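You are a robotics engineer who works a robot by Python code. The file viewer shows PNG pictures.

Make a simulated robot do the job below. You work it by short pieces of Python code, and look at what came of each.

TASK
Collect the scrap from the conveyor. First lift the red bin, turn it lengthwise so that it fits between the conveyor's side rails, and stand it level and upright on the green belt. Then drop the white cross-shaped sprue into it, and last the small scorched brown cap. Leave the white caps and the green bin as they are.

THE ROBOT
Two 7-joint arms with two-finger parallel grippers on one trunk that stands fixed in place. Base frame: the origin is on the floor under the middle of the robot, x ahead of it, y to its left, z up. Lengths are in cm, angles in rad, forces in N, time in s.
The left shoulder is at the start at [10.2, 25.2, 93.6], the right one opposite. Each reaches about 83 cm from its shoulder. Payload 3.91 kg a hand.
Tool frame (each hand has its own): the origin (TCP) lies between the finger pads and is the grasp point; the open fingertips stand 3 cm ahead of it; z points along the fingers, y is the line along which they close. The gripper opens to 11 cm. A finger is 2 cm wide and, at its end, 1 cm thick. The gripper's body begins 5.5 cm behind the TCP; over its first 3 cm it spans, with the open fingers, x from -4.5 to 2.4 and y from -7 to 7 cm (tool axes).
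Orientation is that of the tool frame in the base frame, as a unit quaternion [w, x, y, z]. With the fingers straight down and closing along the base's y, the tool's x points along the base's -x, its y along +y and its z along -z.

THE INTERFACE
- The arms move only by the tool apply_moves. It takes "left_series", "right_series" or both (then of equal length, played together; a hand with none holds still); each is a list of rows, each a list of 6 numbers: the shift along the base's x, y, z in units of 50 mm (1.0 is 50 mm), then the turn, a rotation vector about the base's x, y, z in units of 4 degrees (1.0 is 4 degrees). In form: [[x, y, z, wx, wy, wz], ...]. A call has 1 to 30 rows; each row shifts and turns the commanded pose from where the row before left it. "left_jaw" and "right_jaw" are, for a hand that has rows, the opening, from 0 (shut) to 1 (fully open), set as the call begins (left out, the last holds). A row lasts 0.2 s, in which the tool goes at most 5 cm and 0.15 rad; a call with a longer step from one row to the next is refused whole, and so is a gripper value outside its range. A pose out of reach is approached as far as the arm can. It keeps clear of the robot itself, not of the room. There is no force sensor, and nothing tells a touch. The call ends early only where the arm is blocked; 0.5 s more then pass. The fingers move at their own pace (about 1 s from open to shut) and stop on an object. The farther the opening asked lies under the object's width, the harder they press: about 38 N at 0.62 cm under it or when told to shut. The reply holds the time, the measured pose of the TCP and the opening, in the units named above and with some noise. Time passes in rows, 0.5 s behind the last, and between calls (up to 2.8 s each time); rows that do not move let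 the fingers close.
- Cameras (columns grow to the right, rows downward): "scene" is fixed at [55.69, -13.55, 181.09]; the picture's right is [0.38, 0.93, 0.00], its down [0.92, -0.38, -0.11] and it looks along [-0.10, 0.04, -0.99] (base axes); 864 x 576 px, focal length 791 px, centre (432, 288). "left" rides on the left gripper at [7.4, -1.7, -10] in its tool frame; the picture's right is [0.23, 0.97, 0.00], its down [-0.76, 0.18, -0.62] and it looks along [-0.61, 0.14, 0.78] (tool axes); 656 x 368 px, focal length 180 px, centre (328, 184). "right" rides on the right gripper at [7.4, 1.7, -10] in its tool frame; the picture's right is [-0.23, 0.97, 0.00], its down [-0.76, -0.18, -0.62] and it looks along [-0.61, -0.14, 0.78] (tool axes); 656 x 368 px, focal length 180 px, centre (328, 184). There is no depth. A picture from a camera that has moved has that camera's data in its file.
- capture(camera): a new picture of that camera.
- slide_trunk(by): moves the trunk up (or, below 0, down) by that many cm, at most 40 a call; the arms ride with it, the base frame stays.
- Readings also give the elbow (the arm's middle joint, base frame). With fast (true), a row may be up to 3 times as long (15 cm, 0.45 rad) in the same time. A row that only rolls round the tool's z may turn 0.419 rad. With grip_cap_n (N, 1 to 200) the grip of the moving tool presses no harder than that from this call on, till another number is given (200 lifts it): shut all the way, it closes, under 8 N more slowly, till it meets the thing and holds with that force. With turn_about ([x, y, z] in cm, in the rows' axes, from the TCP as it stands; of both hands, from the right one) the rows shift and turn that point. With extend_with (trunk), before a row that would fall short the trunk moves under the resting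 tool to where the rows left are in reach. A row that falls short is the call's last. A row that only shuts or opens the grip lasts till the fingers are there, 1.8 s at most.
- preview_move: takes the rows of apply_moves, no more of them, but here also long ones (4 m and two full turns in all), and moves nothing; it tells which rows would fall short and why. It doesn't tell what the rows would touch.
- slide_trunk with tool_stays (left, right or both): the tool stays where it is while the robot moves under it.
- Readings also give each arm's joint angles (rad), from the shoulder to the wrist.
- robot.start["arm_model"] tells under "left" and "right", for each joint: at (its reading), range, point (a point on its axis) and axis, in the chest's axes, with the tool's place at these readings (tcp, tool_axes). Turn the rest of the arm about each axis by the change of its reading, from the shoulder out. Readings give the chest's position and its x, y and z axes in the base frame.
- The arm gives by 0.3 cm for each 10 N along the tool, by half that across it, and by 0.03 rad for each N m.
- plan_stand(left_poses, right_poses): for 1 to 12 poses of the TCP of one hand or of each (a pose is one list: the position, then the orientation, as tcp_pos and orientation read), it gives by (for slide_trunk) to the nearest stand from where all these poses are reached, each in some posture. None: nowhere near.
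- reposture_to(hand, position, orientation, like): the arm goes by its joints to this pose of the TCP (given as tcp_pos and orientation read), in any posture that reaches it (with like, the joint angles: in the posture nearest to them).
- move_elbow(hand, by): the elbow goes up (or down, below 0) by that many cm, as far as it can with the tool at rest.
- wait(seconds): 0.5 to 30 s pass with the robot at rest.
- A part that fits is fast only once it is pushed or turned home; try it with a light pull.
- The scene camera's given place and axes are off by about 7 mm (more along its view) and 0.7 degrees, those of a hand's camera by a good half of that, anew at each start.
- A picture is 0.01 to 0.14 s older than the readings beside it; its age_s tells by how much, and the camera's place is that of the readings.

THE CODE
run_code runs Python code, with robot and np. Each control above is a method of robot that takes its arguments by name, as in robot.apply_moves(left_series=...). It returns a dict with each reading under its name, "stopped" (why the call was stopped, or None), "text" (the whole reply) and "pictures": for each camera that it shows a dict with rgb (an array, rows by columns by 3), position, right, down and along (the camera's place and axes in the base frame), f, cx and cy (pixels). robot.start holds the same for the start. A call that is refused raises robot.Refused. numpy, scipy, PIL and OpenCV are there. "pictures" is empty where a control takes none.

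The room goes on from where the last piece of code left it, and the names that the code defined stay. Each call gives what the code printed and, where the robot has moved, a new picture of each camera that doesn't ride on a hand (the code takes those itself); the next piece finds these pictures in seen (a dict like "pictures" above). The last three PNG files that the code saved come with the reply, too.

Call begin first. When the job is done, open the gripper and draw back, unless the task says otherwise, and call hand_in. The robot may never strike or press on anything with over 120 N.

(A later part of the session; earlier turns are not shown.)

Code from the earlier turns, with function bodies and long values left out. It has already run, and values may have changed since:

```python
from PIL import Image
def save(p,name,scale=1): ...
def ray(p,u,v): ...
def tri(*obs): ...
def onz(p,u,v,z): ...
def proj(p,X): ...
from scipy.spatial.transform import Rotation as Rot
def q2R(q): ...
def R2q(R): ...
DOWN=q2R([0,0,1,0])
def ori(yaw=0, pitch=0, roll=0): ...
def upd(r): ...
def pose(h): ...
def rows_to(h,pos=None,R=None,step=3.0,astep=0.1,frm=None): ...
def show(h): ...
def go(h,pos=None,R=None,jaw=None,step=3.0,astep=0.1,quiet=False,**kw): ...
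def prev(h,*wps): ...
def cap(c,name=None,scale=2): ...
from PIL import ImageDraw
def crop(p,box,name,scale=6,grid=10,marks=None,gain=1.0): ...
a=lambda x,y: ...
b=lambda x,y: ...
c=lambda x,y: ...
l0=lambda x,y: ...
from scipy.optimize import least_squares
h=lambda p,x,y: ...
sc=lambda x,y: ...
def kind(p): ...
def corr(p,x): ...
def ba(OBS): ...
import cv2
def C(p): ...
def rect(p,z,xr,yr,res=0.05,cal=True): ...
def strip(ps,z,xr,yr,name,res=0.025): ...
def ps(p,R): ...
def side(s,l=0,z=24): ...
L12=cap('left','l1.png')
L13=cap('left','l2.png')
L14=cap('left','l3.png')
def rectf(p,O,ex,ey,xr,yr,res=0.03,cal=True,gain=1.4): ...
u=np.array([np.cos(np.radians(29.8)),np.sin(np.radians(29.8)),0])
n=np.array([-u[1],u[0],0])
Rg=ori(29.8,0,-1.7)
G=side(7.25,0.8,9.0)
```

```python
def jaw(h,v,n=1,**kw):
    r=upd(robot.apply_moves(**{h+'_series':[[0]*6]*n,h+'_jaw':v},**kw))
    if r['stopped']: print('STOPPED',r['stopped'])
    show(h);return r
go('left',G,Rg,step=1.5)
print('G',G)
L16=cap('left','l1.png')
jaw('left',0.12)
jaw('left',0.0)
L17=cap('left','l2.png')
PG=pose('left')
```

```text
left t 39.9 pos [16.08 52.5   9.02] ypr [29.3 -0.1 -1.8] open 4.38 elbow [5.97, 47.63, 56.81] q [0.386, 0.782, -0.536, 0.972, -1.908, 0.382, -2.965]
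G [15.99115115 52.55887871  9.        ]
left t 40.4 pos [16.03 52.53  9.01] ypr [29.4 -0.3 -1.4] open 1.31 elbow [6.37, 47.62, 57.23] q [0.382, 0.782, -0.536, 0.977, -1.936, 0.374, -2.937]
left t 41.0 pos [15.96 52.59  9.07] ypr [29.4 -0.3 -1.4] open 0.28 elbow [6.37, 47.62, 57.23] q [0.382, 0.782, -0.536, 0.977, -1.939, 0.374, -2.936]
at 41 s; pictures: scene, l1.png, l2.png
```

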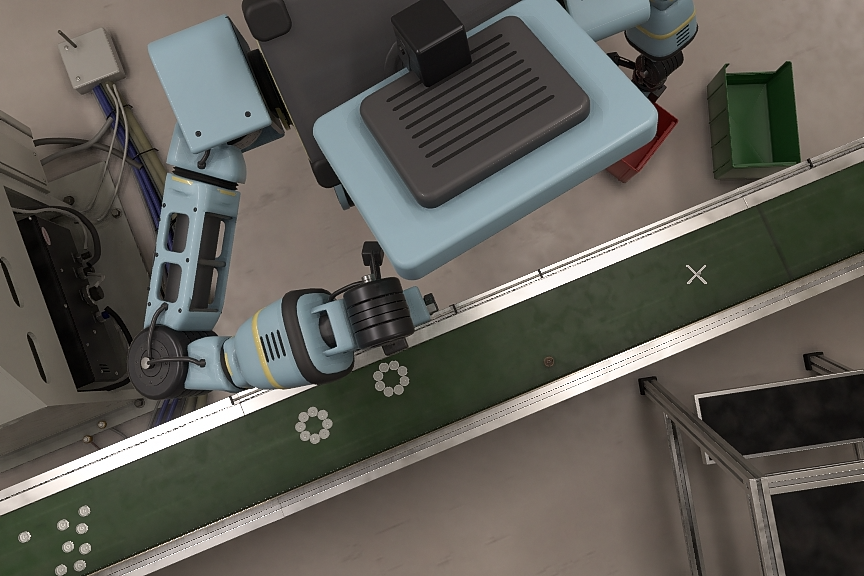

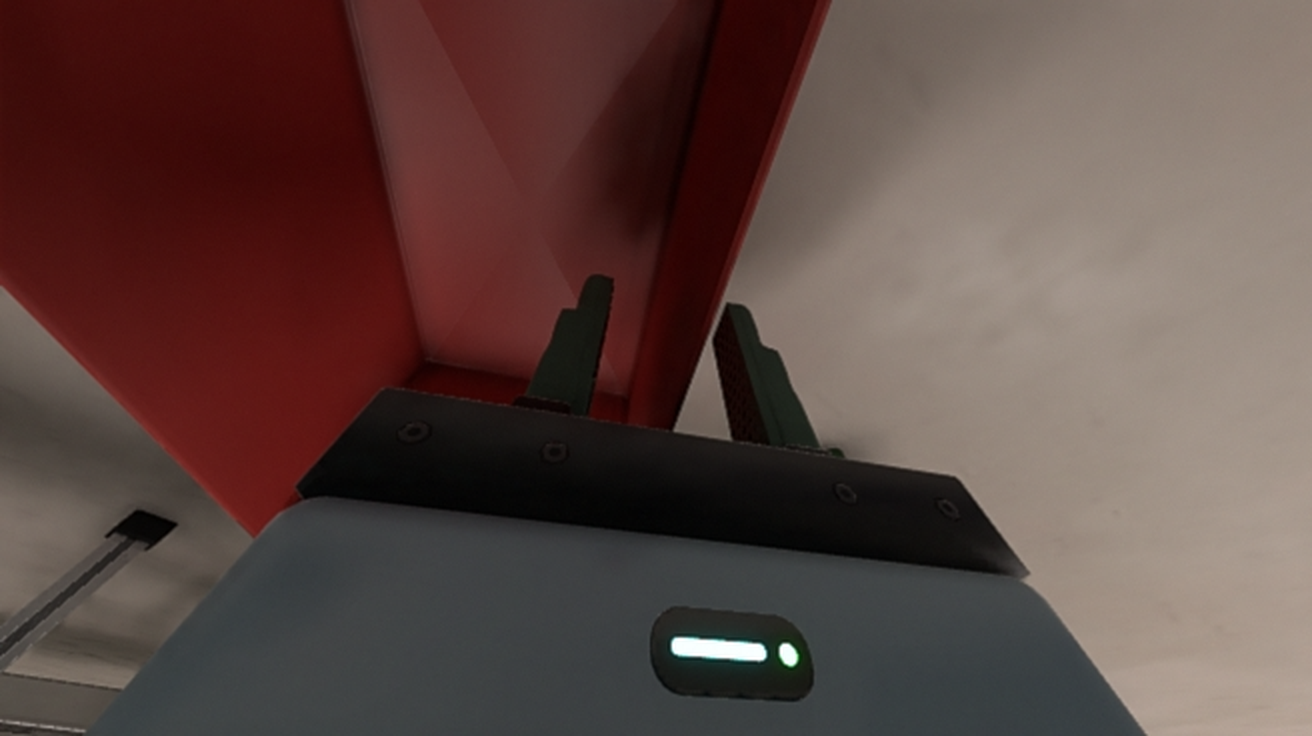

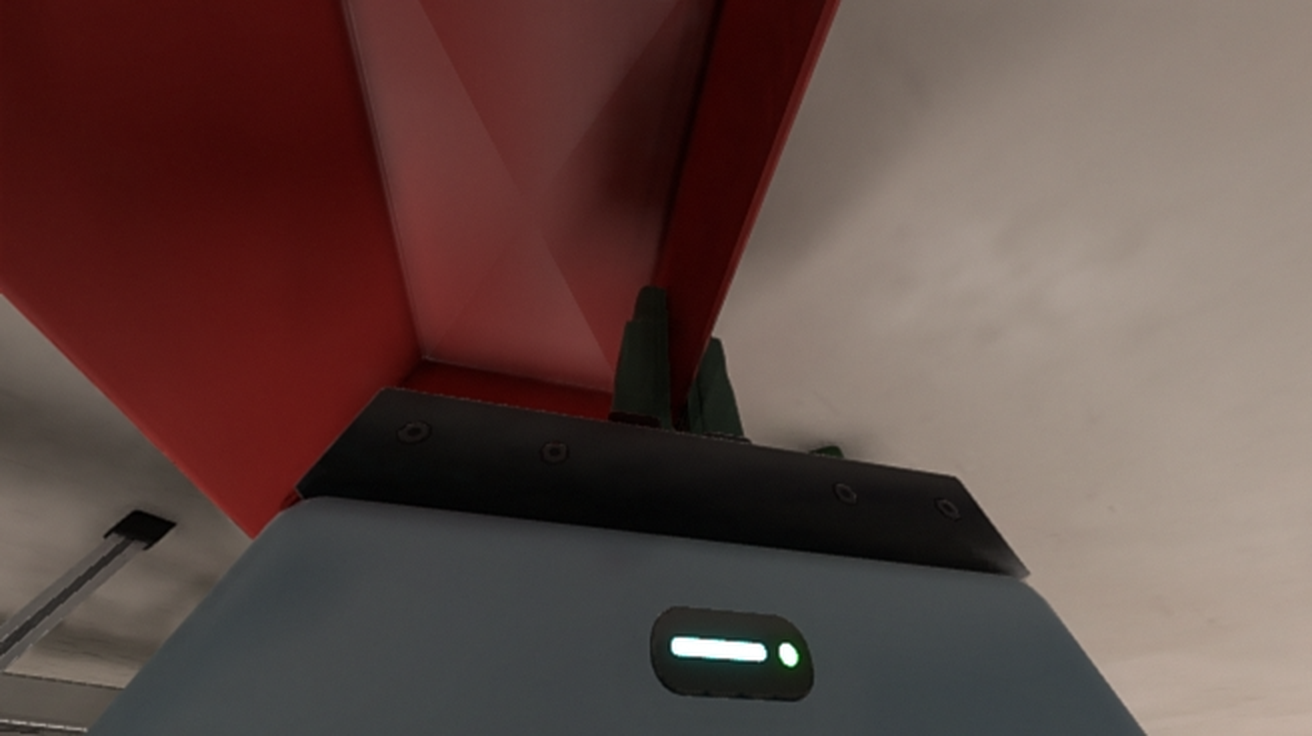

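```python
go('left',G+[0,0,6],None,step=1.0)
L18=cap('left','l1.png')
d=np.dstack([L17['rgb'][...,0],L18['rgb'][...,0],L18['rgb'][...,0]])
Image.fromarray(np.clip(d*1.6,0,255).astype(np.uint8)).resize((1312,736),Image.BICUBIC).save('d.png')
```

```text
left t 42.7 pos [15.99 52.51 14.78] ypr [29.4 -0.2 -1.2] open 0.3 elbow [4.29, 51.63, 62.73] q [0.187, 0.96, -0.471, 1.319, -2.178, 0.414, -2.545]
at 43 s; pictures: scene, l1.png, d.png
```

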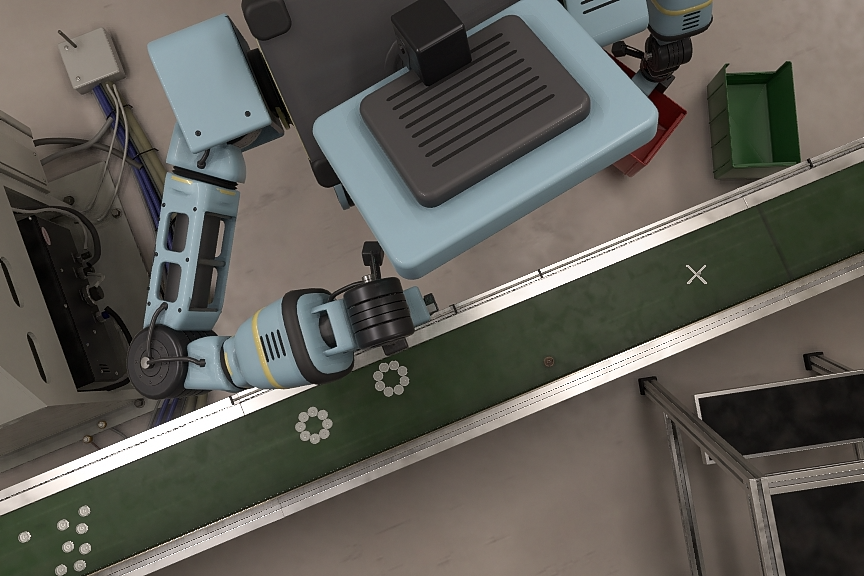

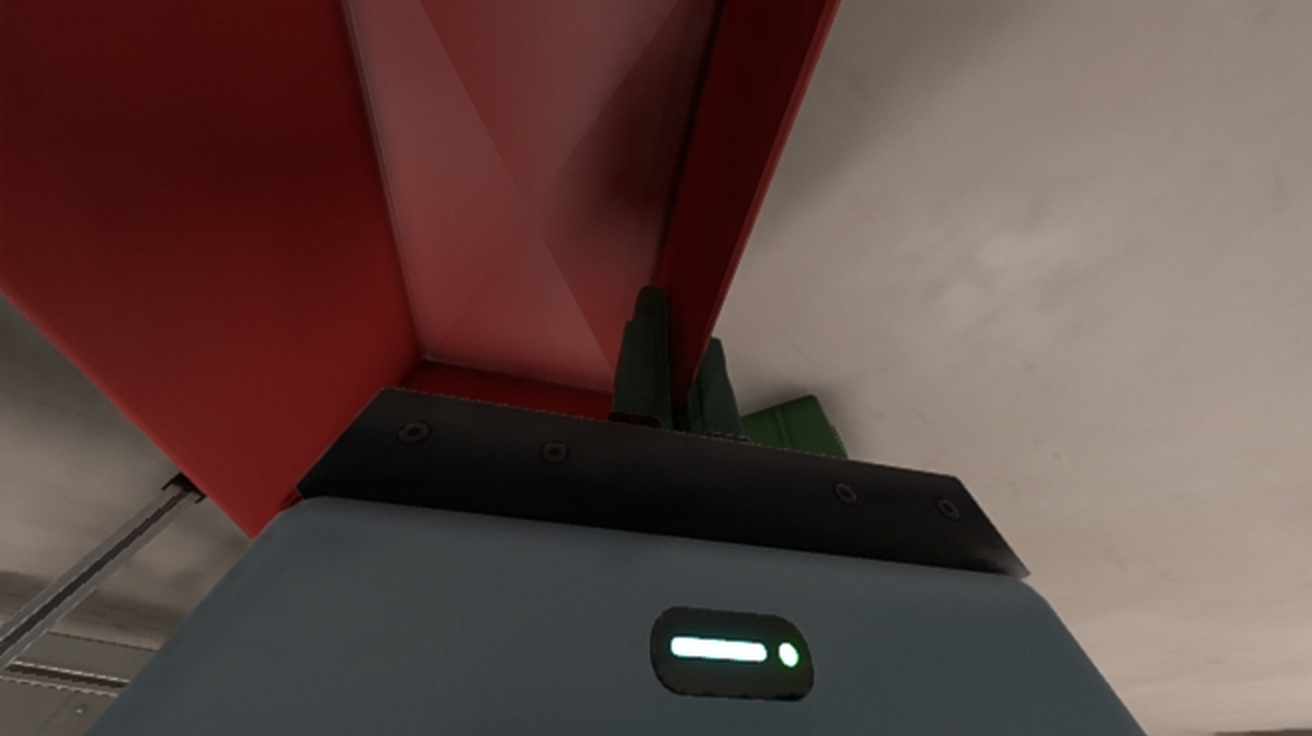

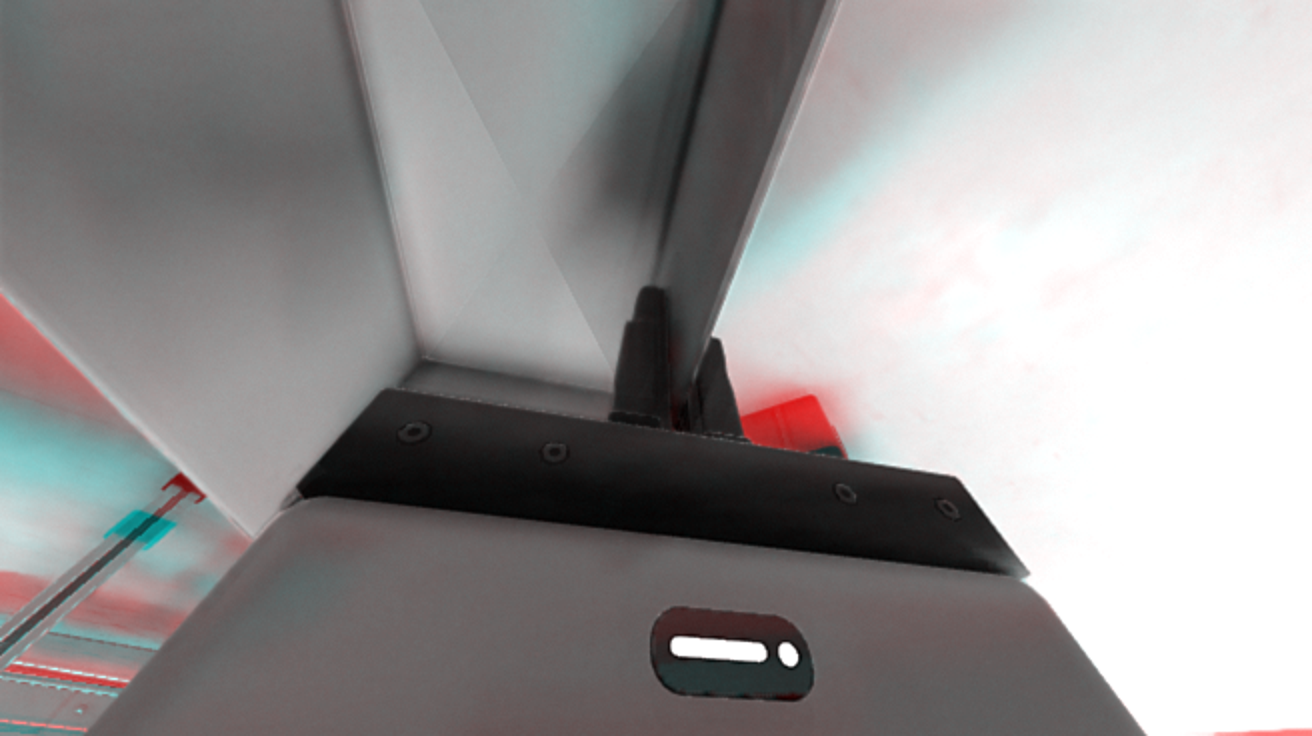

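```python
from scipy.ndimage import map_coordinates,gaussian_filter
def edge(p,a0,a1,w=4,N=25,ch=1,sign=0):
    img=gaussian_filter(p['rgb'][...,ch].astype(float),0.7)
    a0=np.array(a0)/2;a1=np.array(a1)/2;t=(a1-a0)/np.linalg.norm(a1-a0);nn=np.array([t[1],-t[0]])
    s=np.arange(-w,w+.01,0.1);out=[]
    for f in np.linspace(0,1,N):
        c0=a0+(a1-a0)*f
        pr=np.mean([map_coordinates(img,[(c0[1]+k*t[1]+s*nn[1]-.5),(c0[0]+k*t[0]+s*nn[0]-.5)],order=3,mode='nearest') for k in(-2,-1,0,1,2)],0)
        g=np.gradient(pr);g=np.abs(g) if sign==0 else g*sign
        out.append(c0+nn*s[np.argmax(g)])
    return np.array(out)
def binedges(p,dx=0):
    return {'Lrim':edge(p,(829+dx,10),(728+dx*.6,285),5),'Rrim':edge(p,(10,296),(235,521),6),
     'Rfl':edge(p,(350,10),(420,335),3.5,ch=1),'Lfl':edge(p,(712,10),(661,240),3.5),'Bfl':edge(p,(440,362),(520,376),4,N=10)}
E16=binedges(L16,-2);E18=binedges(L18,6)
O_=np.array([18.9,45.87,0])
zz={'Lrim':12.45,'Rrim':12.45,'Rfl':0.3,'Lfl':0.3,'Bfl':0.3}
M3={}
for k in E16:
    W=np.array([onz(C(L16),*e,zz[k]) for e in E16[k]])-O_
    B=np.c_[W@u,W@n,W[:,2]];M3[k]=B
    print(k,B[[0,len(B)//2,-1]].round(2).tolist())
for p,E,nm in((L16,E16,'a.png'),(L18,E18,'b.png')):
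    im=Image.fromarray(np.clip(p['rgb']*1.5,0,255).astype(np.uint8)).resize((1312,736),Image.BICUBIC);d=ImageDraw.Draw(im)
    for k in E:
        for e in E[k]: d.ellipse([2*e[0]-1,2*e[1]-1,2*e[0]+1,2*e[1]+1],fill=(0,255,255))
    im.save(nm)
```

```text
Lrim [[-7.62, 7.5, 12.45], [-6.04, 7.5, 12.45], [-3.64, 7.49, 12.45]]
Rrim [[0.08, -7.53, 12.45], [3.61, -7.53, 12.45], [9.81, -7.53, 12.45]]
Rfl [[-5.94, -6.96, 0.3], [-0.29, -6.98, 0.3], [9.18, -7.02, 0.3]]
Lfl [[-8.86, 6.65, 0.3], [-5.21, 6.67, 0.3], [-0.12, 6.63, 0.3]]
Bfl [[11.31, -6.12, 0.3], [11.25, -3.18, 0.3], [11.29, -0.79, 0.3]]
at 43 s; pictures: a.png, b.png
```

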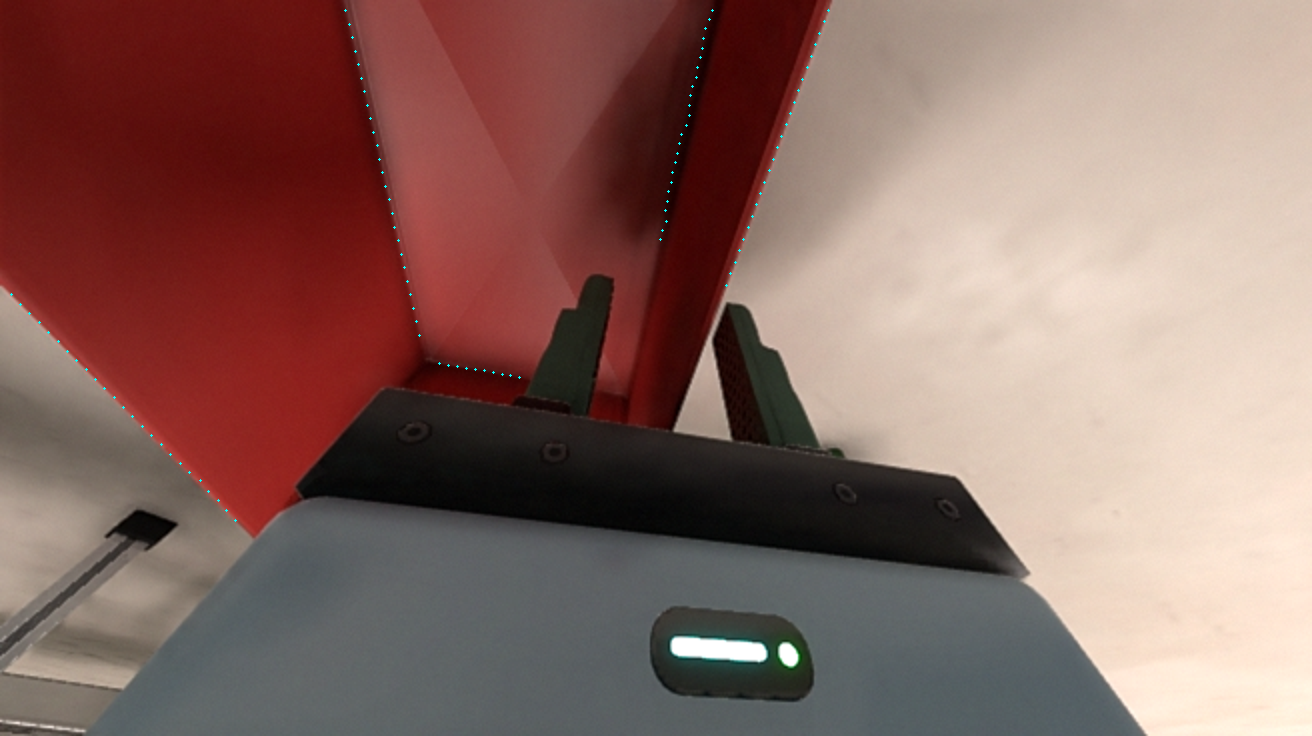

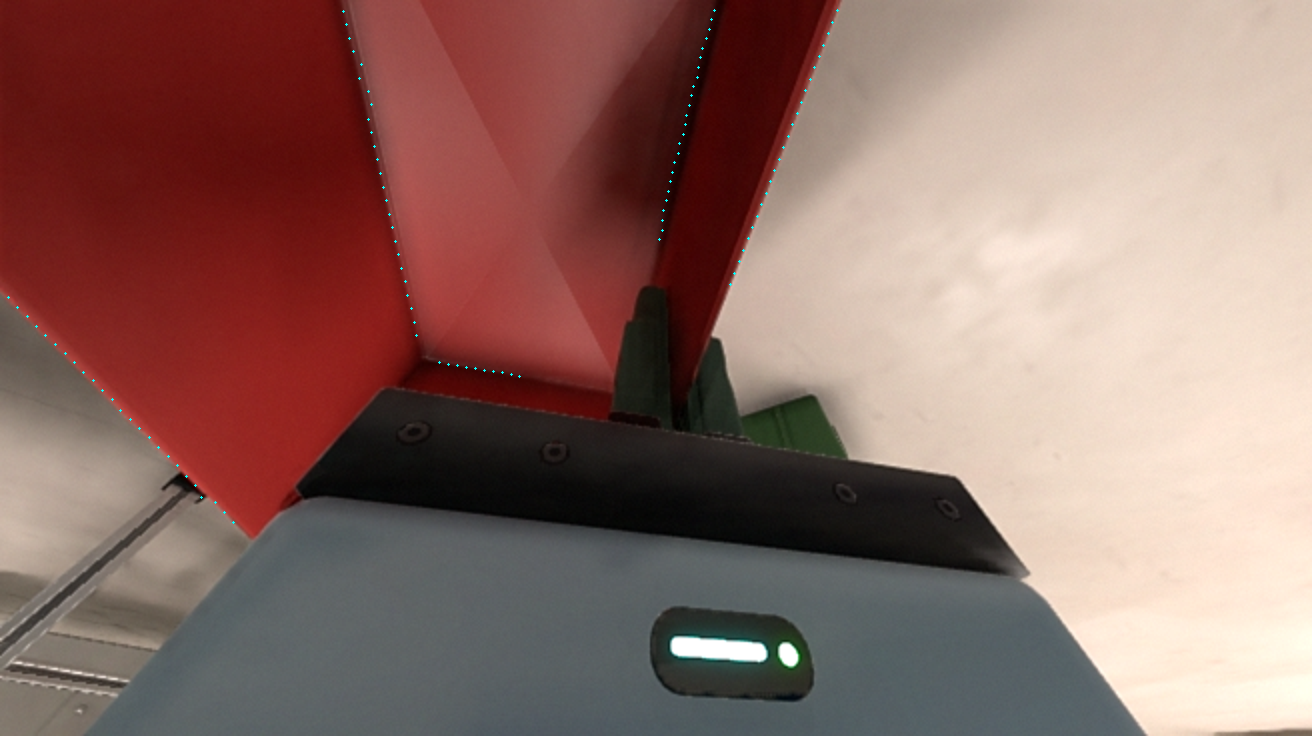

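```python
LN={}
for k,B in M3.items():
    m=B.mean(0);v=np.linalg.svd(B-m)[2][0];LN[k]=(m-5*v,m+5*v)
def cam_in_tool(p):
    # nominal tool frame from the nominal camera data
    Mt=np.array([[0.2280,0.9737,0],[-0.7620,0.1784,-0.6225],[-0.6061,0.1419,0.7826]]).T
    U_,_,V_=np.linalg.svd(Mt);Mt=U_@V_
    M=np.c_[p['right'],p['down'],p['along']]
    Rt=Rot.from_matrix(M@Mt.T);pt=np.array(p['position'])-Rt.apply([7.4,-1.7,-10])
    return pt,Rt
def fitbin(p,E,p0,R0_):
    q=C(p)
    def res(x):
        R=Rot.from_rotvec(x[3:])*R0_;r=[]
        for k in E:
            A_,B_=[R.apply(v)+p0+x[:3]-q['position'] for v in LN[k]]
            N_=np.cross(A_,B_);N_/=np.linalg.norm(N_)
            r+=[180*N_@ray(q,*e)[1] for e in E[k]]
        return np.r_[np.array(r)/0.3,x[:3]/1,x[3:]/0.05]
    s=least_squares(res,np.zeros(6),loss='soft_l1')
    return p0+s.x[:3],Rot.from_rotvec(s.x[3:])*R0_,np.sqrt(np.mean(s.fun**2))
Rb0=Rot.from_euler('z',29.8,degrees=True)
pb,Rb,e=fitbin(L16,E16,O_,Rb0);print(pb,Rb.as_euler('ZYX',degrees=True),e)
pt,Rt=cam_in_tool(L16);print('in tool',Rt.inv().apply(pb-pt).round(2),(DOWN*Rt.inv()*Rb).as_euler('ZYX',degrees=True).round(2))
pb,Rb,e=fitbin(L18,E18,O_+[0,0,5.8],Rb0);print(pb,Rb.as_euler('ZYX',degrees=True),e)
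pt,Rt=cam_in_tool(L18);print('tool',pt,(Rt*DOWN.inv()).as_euler('ZYX',degrees=True))
BT=(Rt.inv().apply(pb-pt),Rt.inv()*Rb);print('in tool',BT[0].round(2),(DOWN*BT[1]).as_euler('ZYX',degrees=True).round(2))
def tool_for(pb,yaw,roll=0):
    Rb=Rot.from_euler('ZYX',[yaw,0,roll],degrees=True);Rt=Rb*BT[1].inv()
    return np.array(pb,float)-Rt.apply(BT[0]),Rt
def binnow():
    p,R=pose('left');print('bin',(p+R.apply(BT[0])).round(2),(R*BT[1]).as_euler('ZYX',degrees=True).round(2))
print(tool_for([57.43,60,40],90)[0])
prev('left',([20,54,35],ori(45,0,-1.5)),([27,56,58],ori(75,0,-1.5)),tool_for([57.1,60,49],90),tool_for([57.43,60,40],90))
```

```text
[ 1.89084817e+01  4.58691471e+01 -4.28365791e-03] [ 2.97795761e+01  3.69907103e-03 -2.34507316e-02] 0.8133578555624777
in tool [ 0.74 -6.99  9.28] [0.54 0.01 1.69]
[18.88510681 45.8189161   5.84327271] [29.31892278 -0.17841878  0.04582884] 1.1996627514153564
tool [16.01100182 52.51458902 14.95435567] [29.42051796 -0.29648408 -1.22548198]
in tool [ 0.83 -7.05  9.26] [-0.1   0.12  1.27]
[50.1773443  60.80108719 49.10283431]
10 every row is in reach
at 43 s; pictures: scene
```

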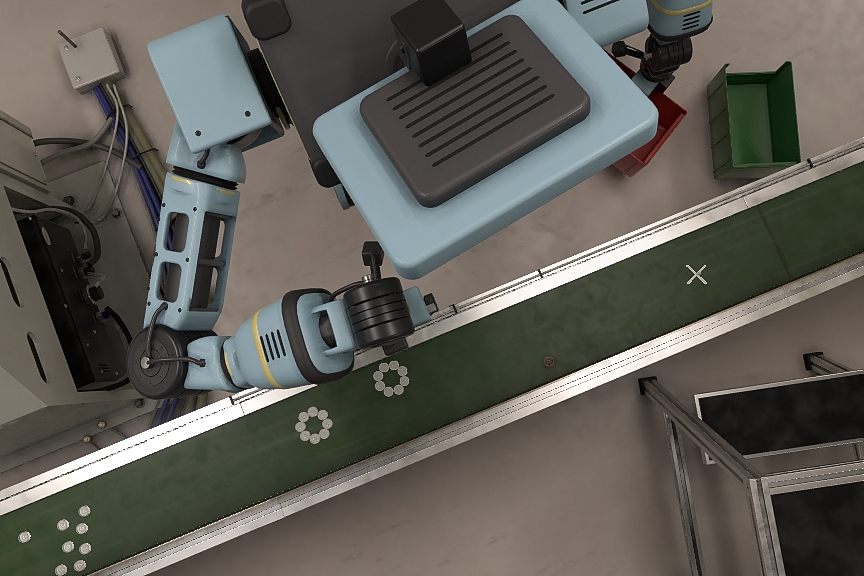

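```python
prev('left',([17,53,28],ori(33,0,-1.3)),([22,57,58],ori(70,0,-1.3)),tool_for([45,60,49.5],90),tool_for([57.0,60,49],90))
go('left',[17,53,28],ori(33,0,-1.3),step=2)
go('left',[22,57,58],ori(70,0,-1.3),step=2)
binnow()
L19=cap('left','l1.png')
```

```text
10 every row is in reach
left t 44.5 pos [17.17 52.9  28.26] ypr [32.8 -0.2 -1.8] open 0.0 elbow [5.68, 57.46, 75.97] q [-0.564, 1.293, 0.119, 1.836, -2.323, 0.419, -2.053]
left t 48.2 pos [21.77 57.23 58.06] ypr [70.3  0.1 -1.2] open 0.0 elbow [-8.42, 50.17, 81.69] q [-0.829, 0.752, 1.461, 2.246, -1.618, 1.405, -2.058]
bin [28.29 53.99 48.95] [70.2   0.24  0.1 ]
at 48 s; pictures: scene, l1.png
```

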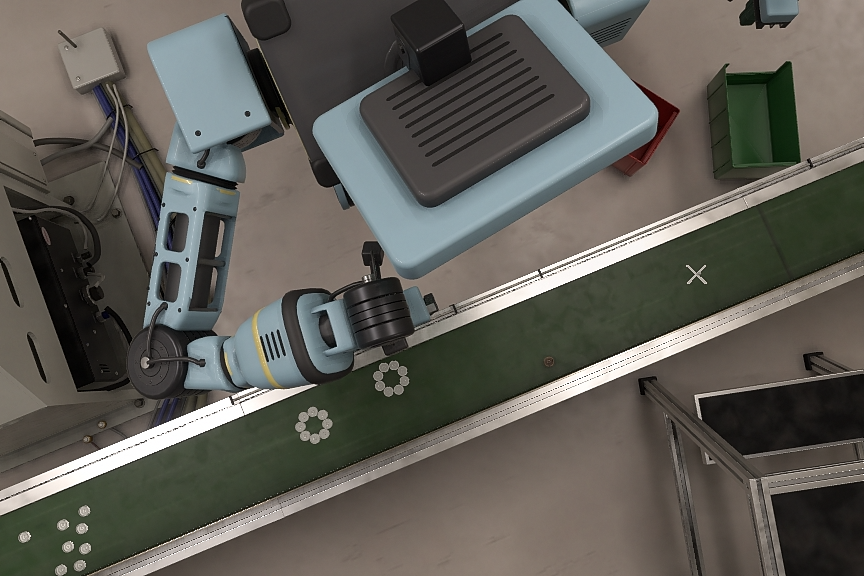

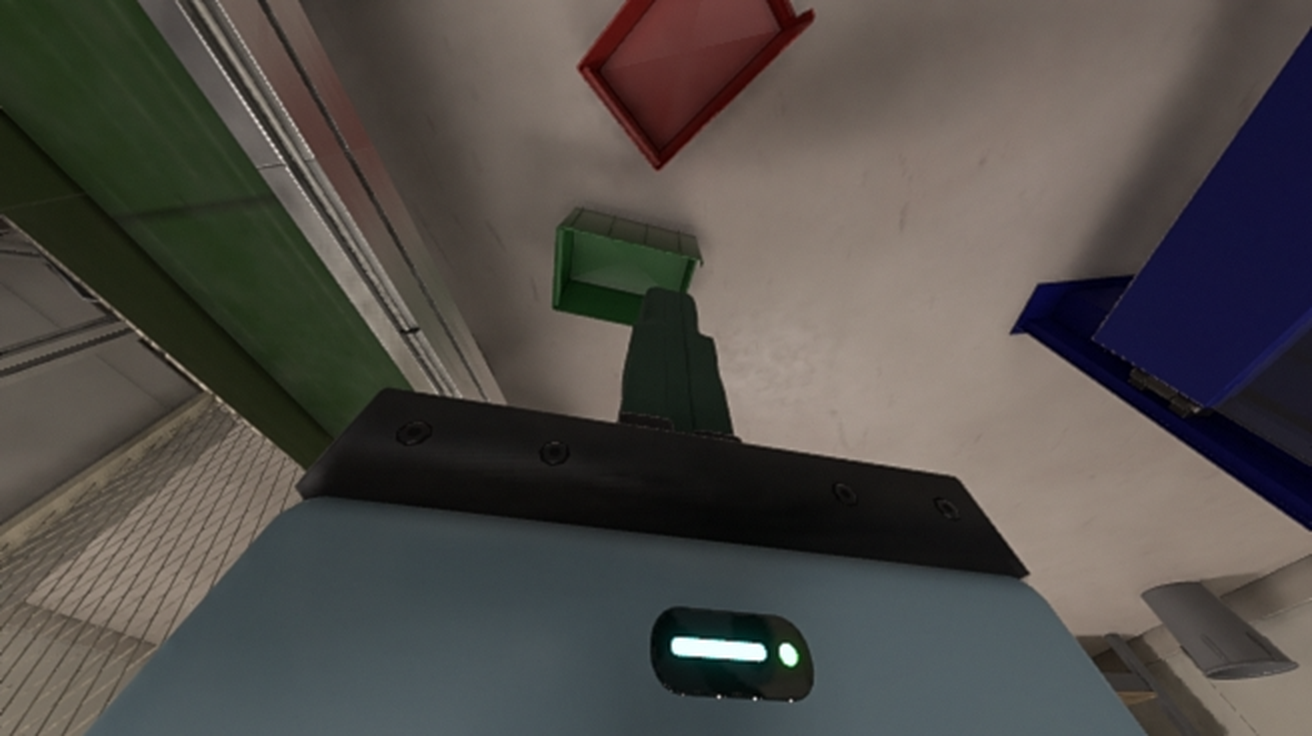

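```python
go('left',[20,52,40],ori(35,10),jaw=1.0)
L20=cap('left','l1.png')
go('left',side(1.7,2,26),ori(30,18))
L21=cap('left','l2.png')
Image.fromarray(np.hstack([rectf(p,[18.9,45.87,12.45],n,u,(-12,12),(-15,15),0.04) for p in (L20,L21)])).save('a.png')
```

```text
left t 50.0 pos [19.95 52.2  39.78] ypr [34.9  9.9 -0. ] open 11.0 elbow [-0.66, 55.02, 78.89] q [-0.784, 1.054, 0.787, 2.094, -1.895, 1.025, -2.443]
left t 51.8 pos [19.88 48.26 26.15] ypr [30.1 18.  -0.2] open 11.0 elbow [25.84, 55.53, 74.56] q [-0.997, 1.951, 0.239, 1.735, -1.56, 0.218, -2.225]
at 52 s; pictures: scene, l1.png, l2.png, a.png
```

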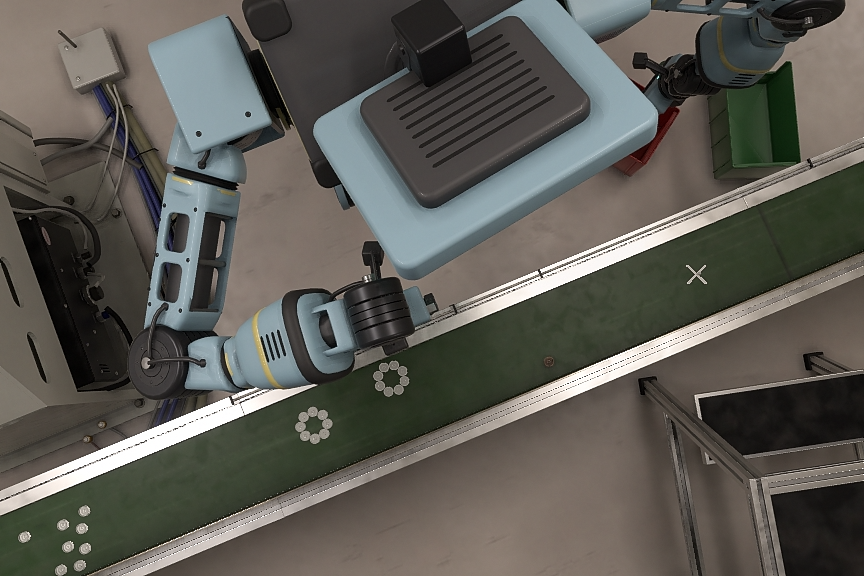

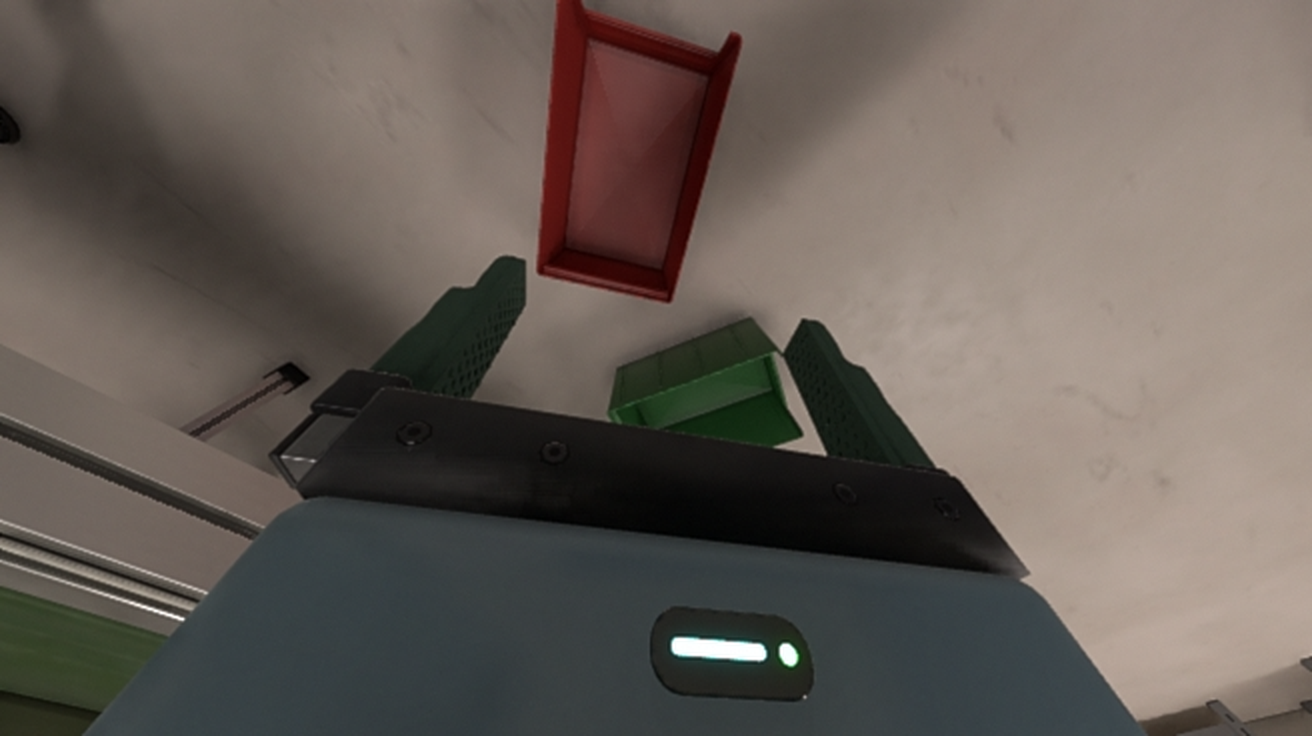

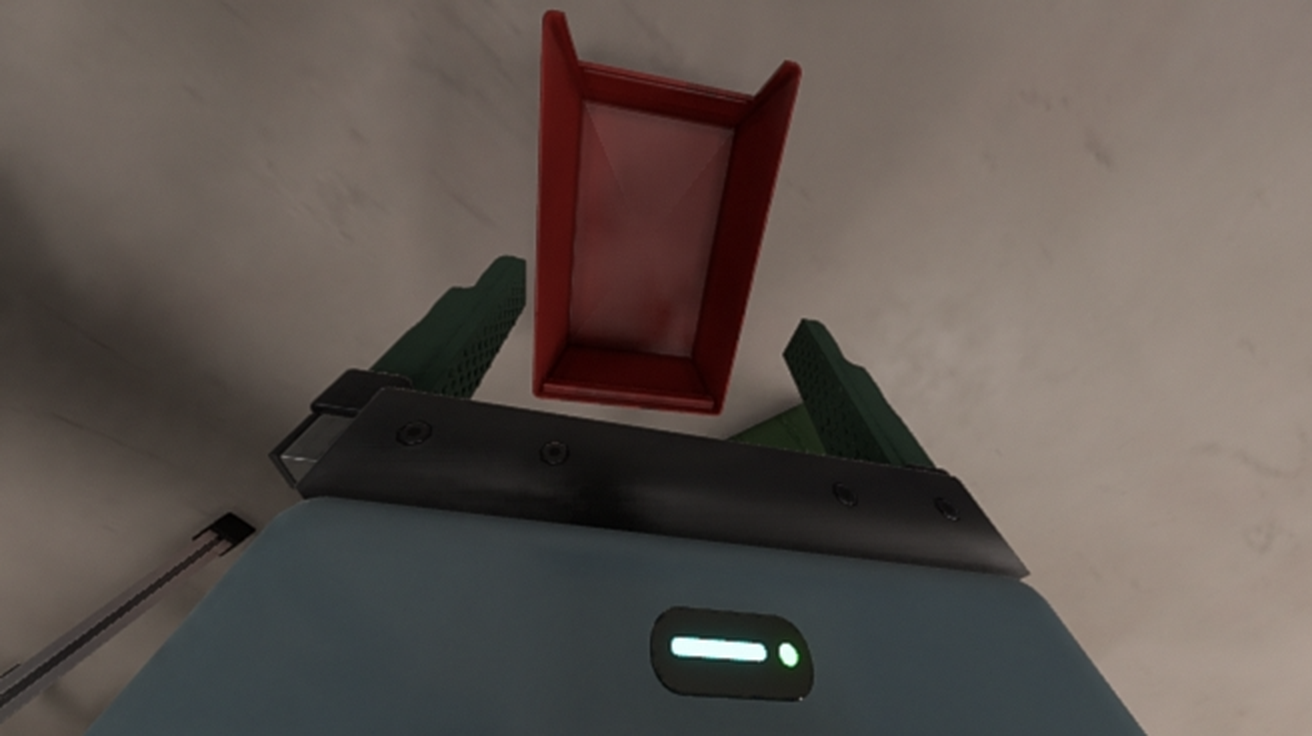

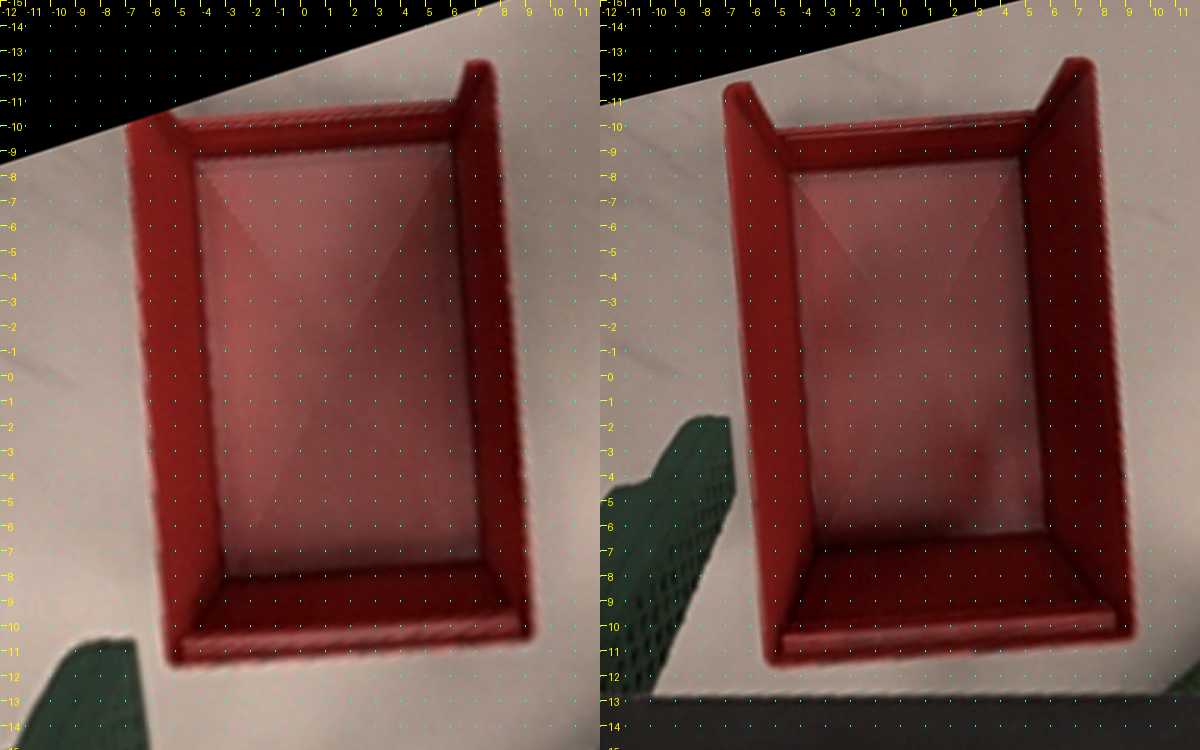

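```python
O2=O_+1.16*n-0.55*u;yaw2=33.9
u2=np.array([np.cos(np.radians(yaw2)),np.sin(np.radians(yaw2)),0]);n2=np.array([-u2[1],u2[0],0])
s2=lambda s,l,z:O2+s*n2+l*u2+[0,0,z]
Rg=ori(yaw2,0,-1.3)
G=s2(7.25,0.8,8.2)
prev('left',(s2(7.5,0.8,19),Rg),(G,Rg))
go('left',s2(7.5,0.8,21),Rg,jaw=0.4)
go('left',s2(7.45,0.8,16.5),Rg,step=1.5)
L22=cap('left','l1.png')
```

```text
4 left hand would fall short: row 2, 3, 4 (row 2: joint 1 at its end (1 is at the shoulder); short by 5.3 cm and 0.175 rad; another posture of the arm reaches the last pose; with extend_with the robot looks for a place from which the rows are in reach)
left t 53.4 pos [16.57 51.18 23.1 ] ypr [32.3  6.6 -0.6] open 4.45 elbow [29.97, 52.46, 70.44] q [-1.157, 2.173, -0.003, 1.674, -0.946, -0.36, -2.627]
left t 54.0 pos [16.55 51.19 23.09] ypr [32.4  6.8 -0.7] open 4.45 elbow [29.27, 53.18, 70.8] q [-1.164, 2.14, 0.037, 1.669, -0.918, -0.326, -2.69]
at 54 s; pictures: scene, l1.png
```

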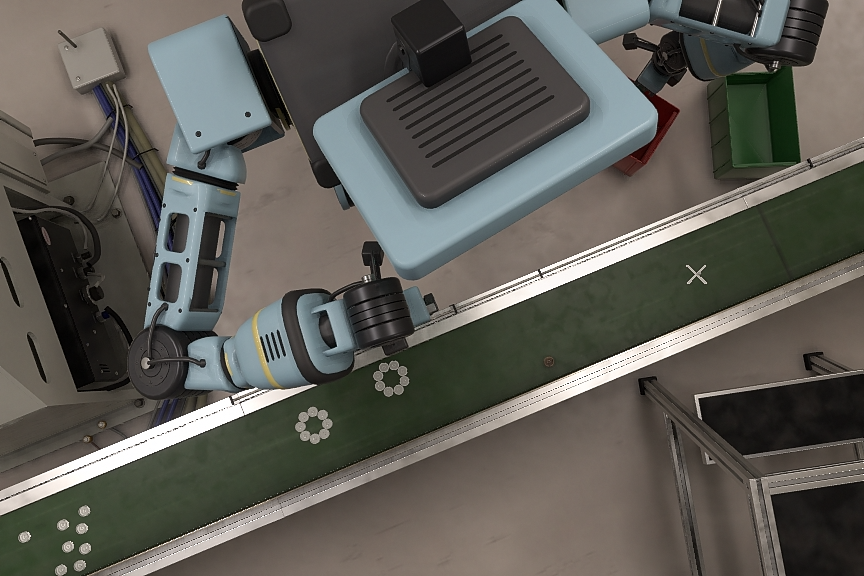

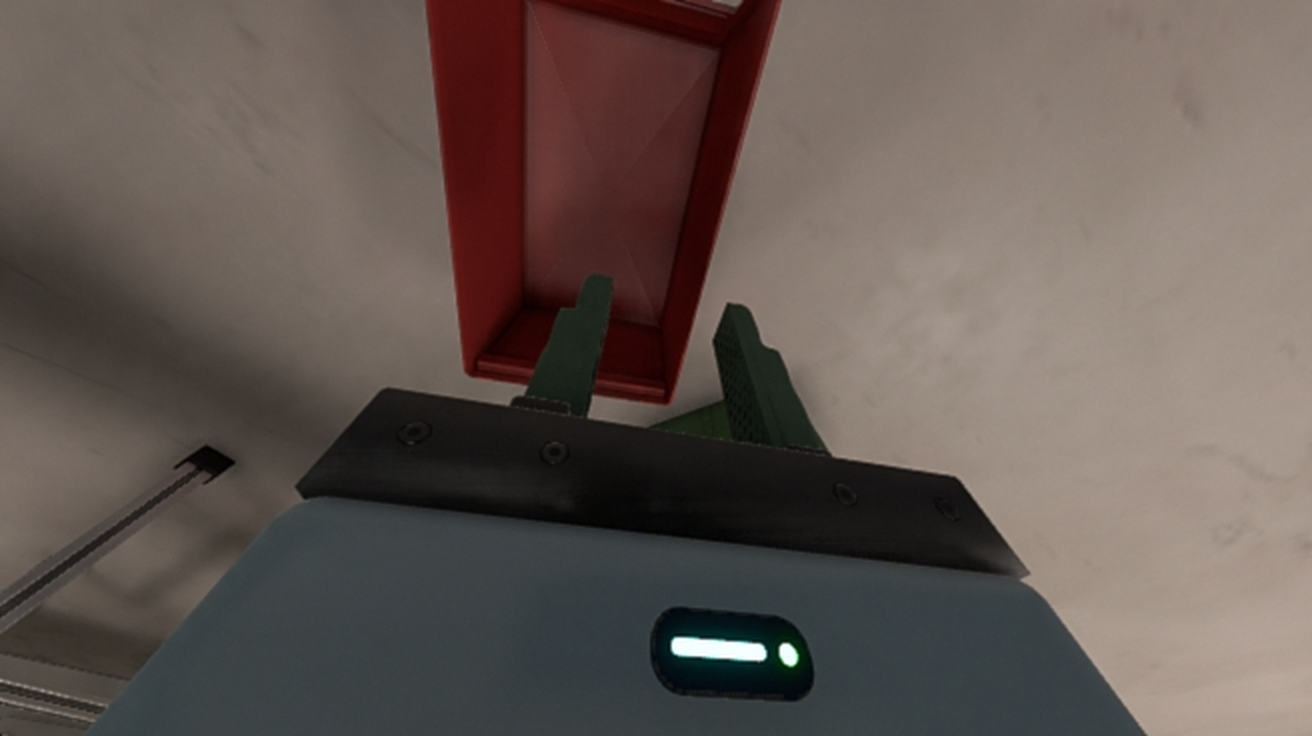

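```python
r=go('left',[18,52,33],ori(32,8));print(r['text'][-300:])
r=upd(robot.reposture_to(hand='left',position=list(map(float,s2(7.5,0.8,31))),orientation=R2q(Rg),like=[0.0,1.0,-0.1,1.9,-2.3,0.8,-2.3]));print(r['stopped']);show('left')
prev('left',(s2(7.5,0.8,19),Rg),(G,Rg))
```

```text
left t 55.4 pos [18.02 52.02 33.07] ypr [32.1  8.1 -0. ] open 4.45 elbow [31.53, 53.41, 80.58] q [-0.611, 2.162, -0.452, 1.958, -1.016, -0.302, -2.639]
0.653, -1.023, 2.164, -1.491, 2.009, -1.66]
right_elbow: [41.67, -43.62, 75.58]
left joints allow a turn about the tool's z of: [0.698, -6.283]
trunk travel left (down, up): [-7.6, 43.8]
chest position: [12.52, 0.03, 81.97]
chest axes: [[0.6941, 0.0, -0.7199], [0.0, 1.0, 0.0], [0.7199, 0.0, 0.6941]]
None
left t 59.1 pos [14.2  53.3  31.13] ypr [34.   0.  -1.2] open 4.45 elbow [-7.48, 49.26, 72.2] q [-0.49, 0.777, 0.456, 1.913, -2.183, 0.829, -2.649]
4 every row is in reach
at 59 s; pictures: scene
```

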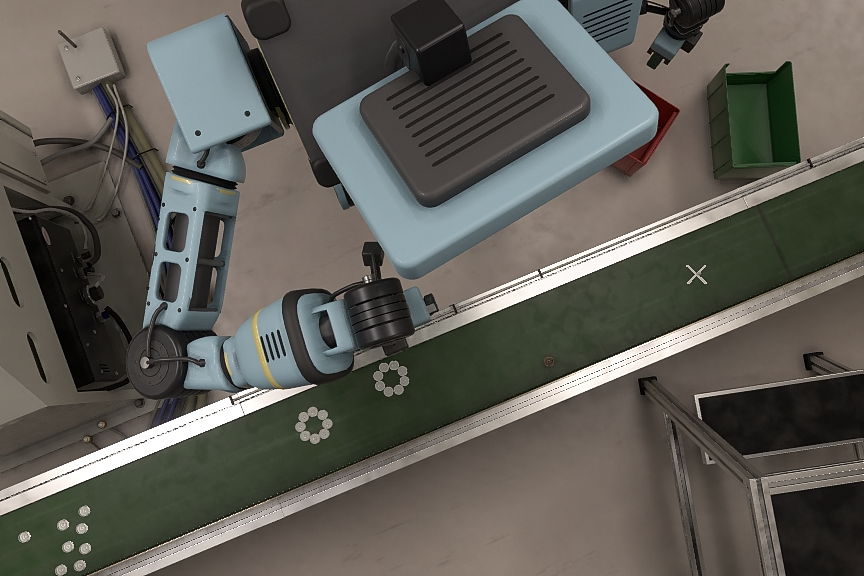

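```python
go('left',s2(7.45,0.8,16.5),Rg,step=2)
L22=cap('left','l1.png')
Image.fromarray(rectf(L22,O2+[0,0,12.45],n2,u2,(-10,12),(-13,13),0.035)).save('a.png')
```

```text
left t 61.3 pos [14.47 53.13 16.4 ] ypr [34.   0.  -1.2] open 4.45 elbow [-0.58, 48.92, 62.19] q [0.009, 0.805, -0.091, 1.377, -2.178, 0.571, -2.724]
at 61 s; pictures: scene, l1.png, a.png
```

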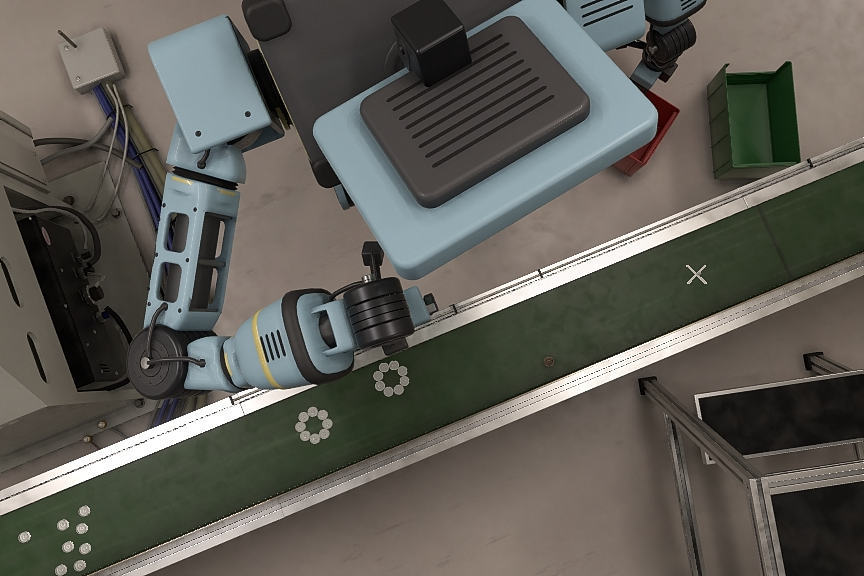

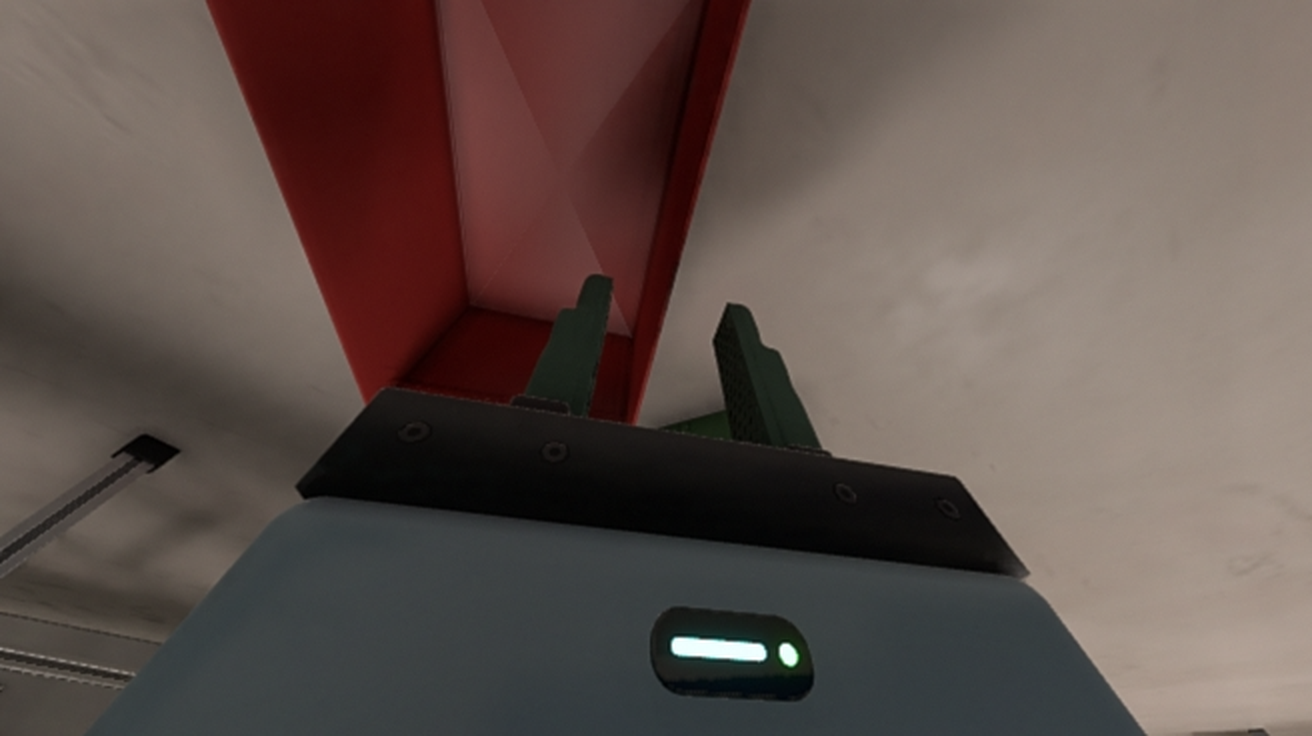

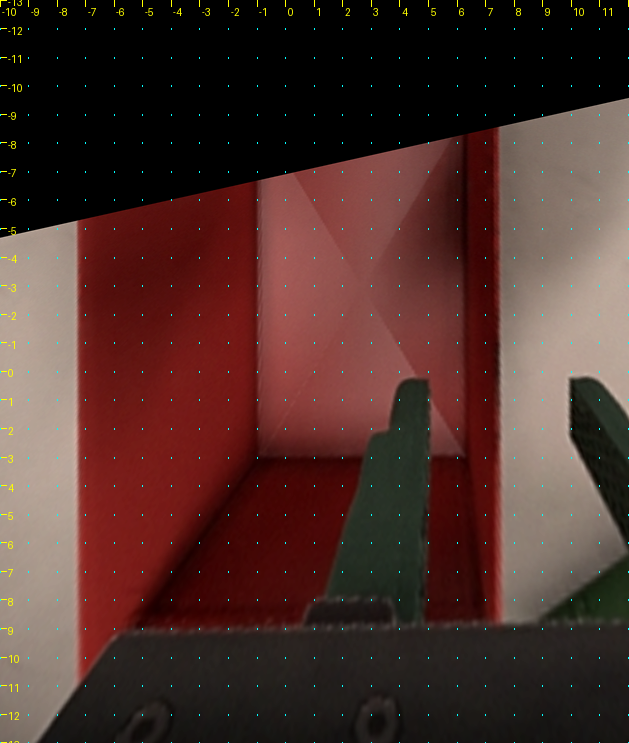

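```python
r=go('left',G,Rg,step=1.2)
p,_=pose('left');assert np.linalg.norm(p-G)<0.5
jaw('left',0.12)
jaw('left',0.0,n=3)
La=cap('left')
go('left',G+[0,0,1.5],None,step=0.5)
Lb=cap('left')
upd(robot.wait(seconds=6));show('left')
Lc=cap('left','l1.png')
def cmp(p,q,name='d.png'):
    d=np.dstack([p['rgb'][...,0],q['rgb'][...,0],q['rgb'][...,0]])
    Image.fromarray(np.clip(d*1.6,0,255).astype(np.uint8)).resize((1312,736),Image.BICUBIC).save(name)
cmp(La,Lc)
```

```text
left t 63.3 pos [14.53 53.22  8.12] ypr [33.7 -0.2 -1.4] open 4.45 elbow [7.34, 47.48, 56.58] q [0.433, 0.794, -0.668, 0.888, -1.716, 0.302, -3.004]
left t 64.1 pos [14.57 53.21  8.13] ypr [33.7 -0.2 -1.4] open 1.34 elbow [7.34, 47.48, 56.58] q [0.433, 0.794, -0.668, 0.89, -1.721, 0.304, -3.002]
left t 65.1 pos [14.58 53.21  8.13] ypr [33.8 -0.1 -1.3] open 0.25 elbow [7.34, 47.48, 56.58] q [0.433, 0.794, -0.668, 0.89, -1.719, 0.304, -3.0]
left t 66.4 pos [14.4  53.05  9.62] ypr [33.8  0.  -1.7] open 0.25 elbow [7.11, 49.71, 58.33] q [0.396, 0.869, -0.716, 1.007, -1.82, 0.279, -2.817]
left t 72.4 pos [14.38 53.07  9.61] ypr [33.8 -0.  -1.4] open 0.25 elbow [7.11, 49.71, 58.33] q [0.396, 0.869, -0.716, 1.005, -1.819, 0.279, -2.819]
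at 72 s; pictures: scene, l1.png, d.png
```

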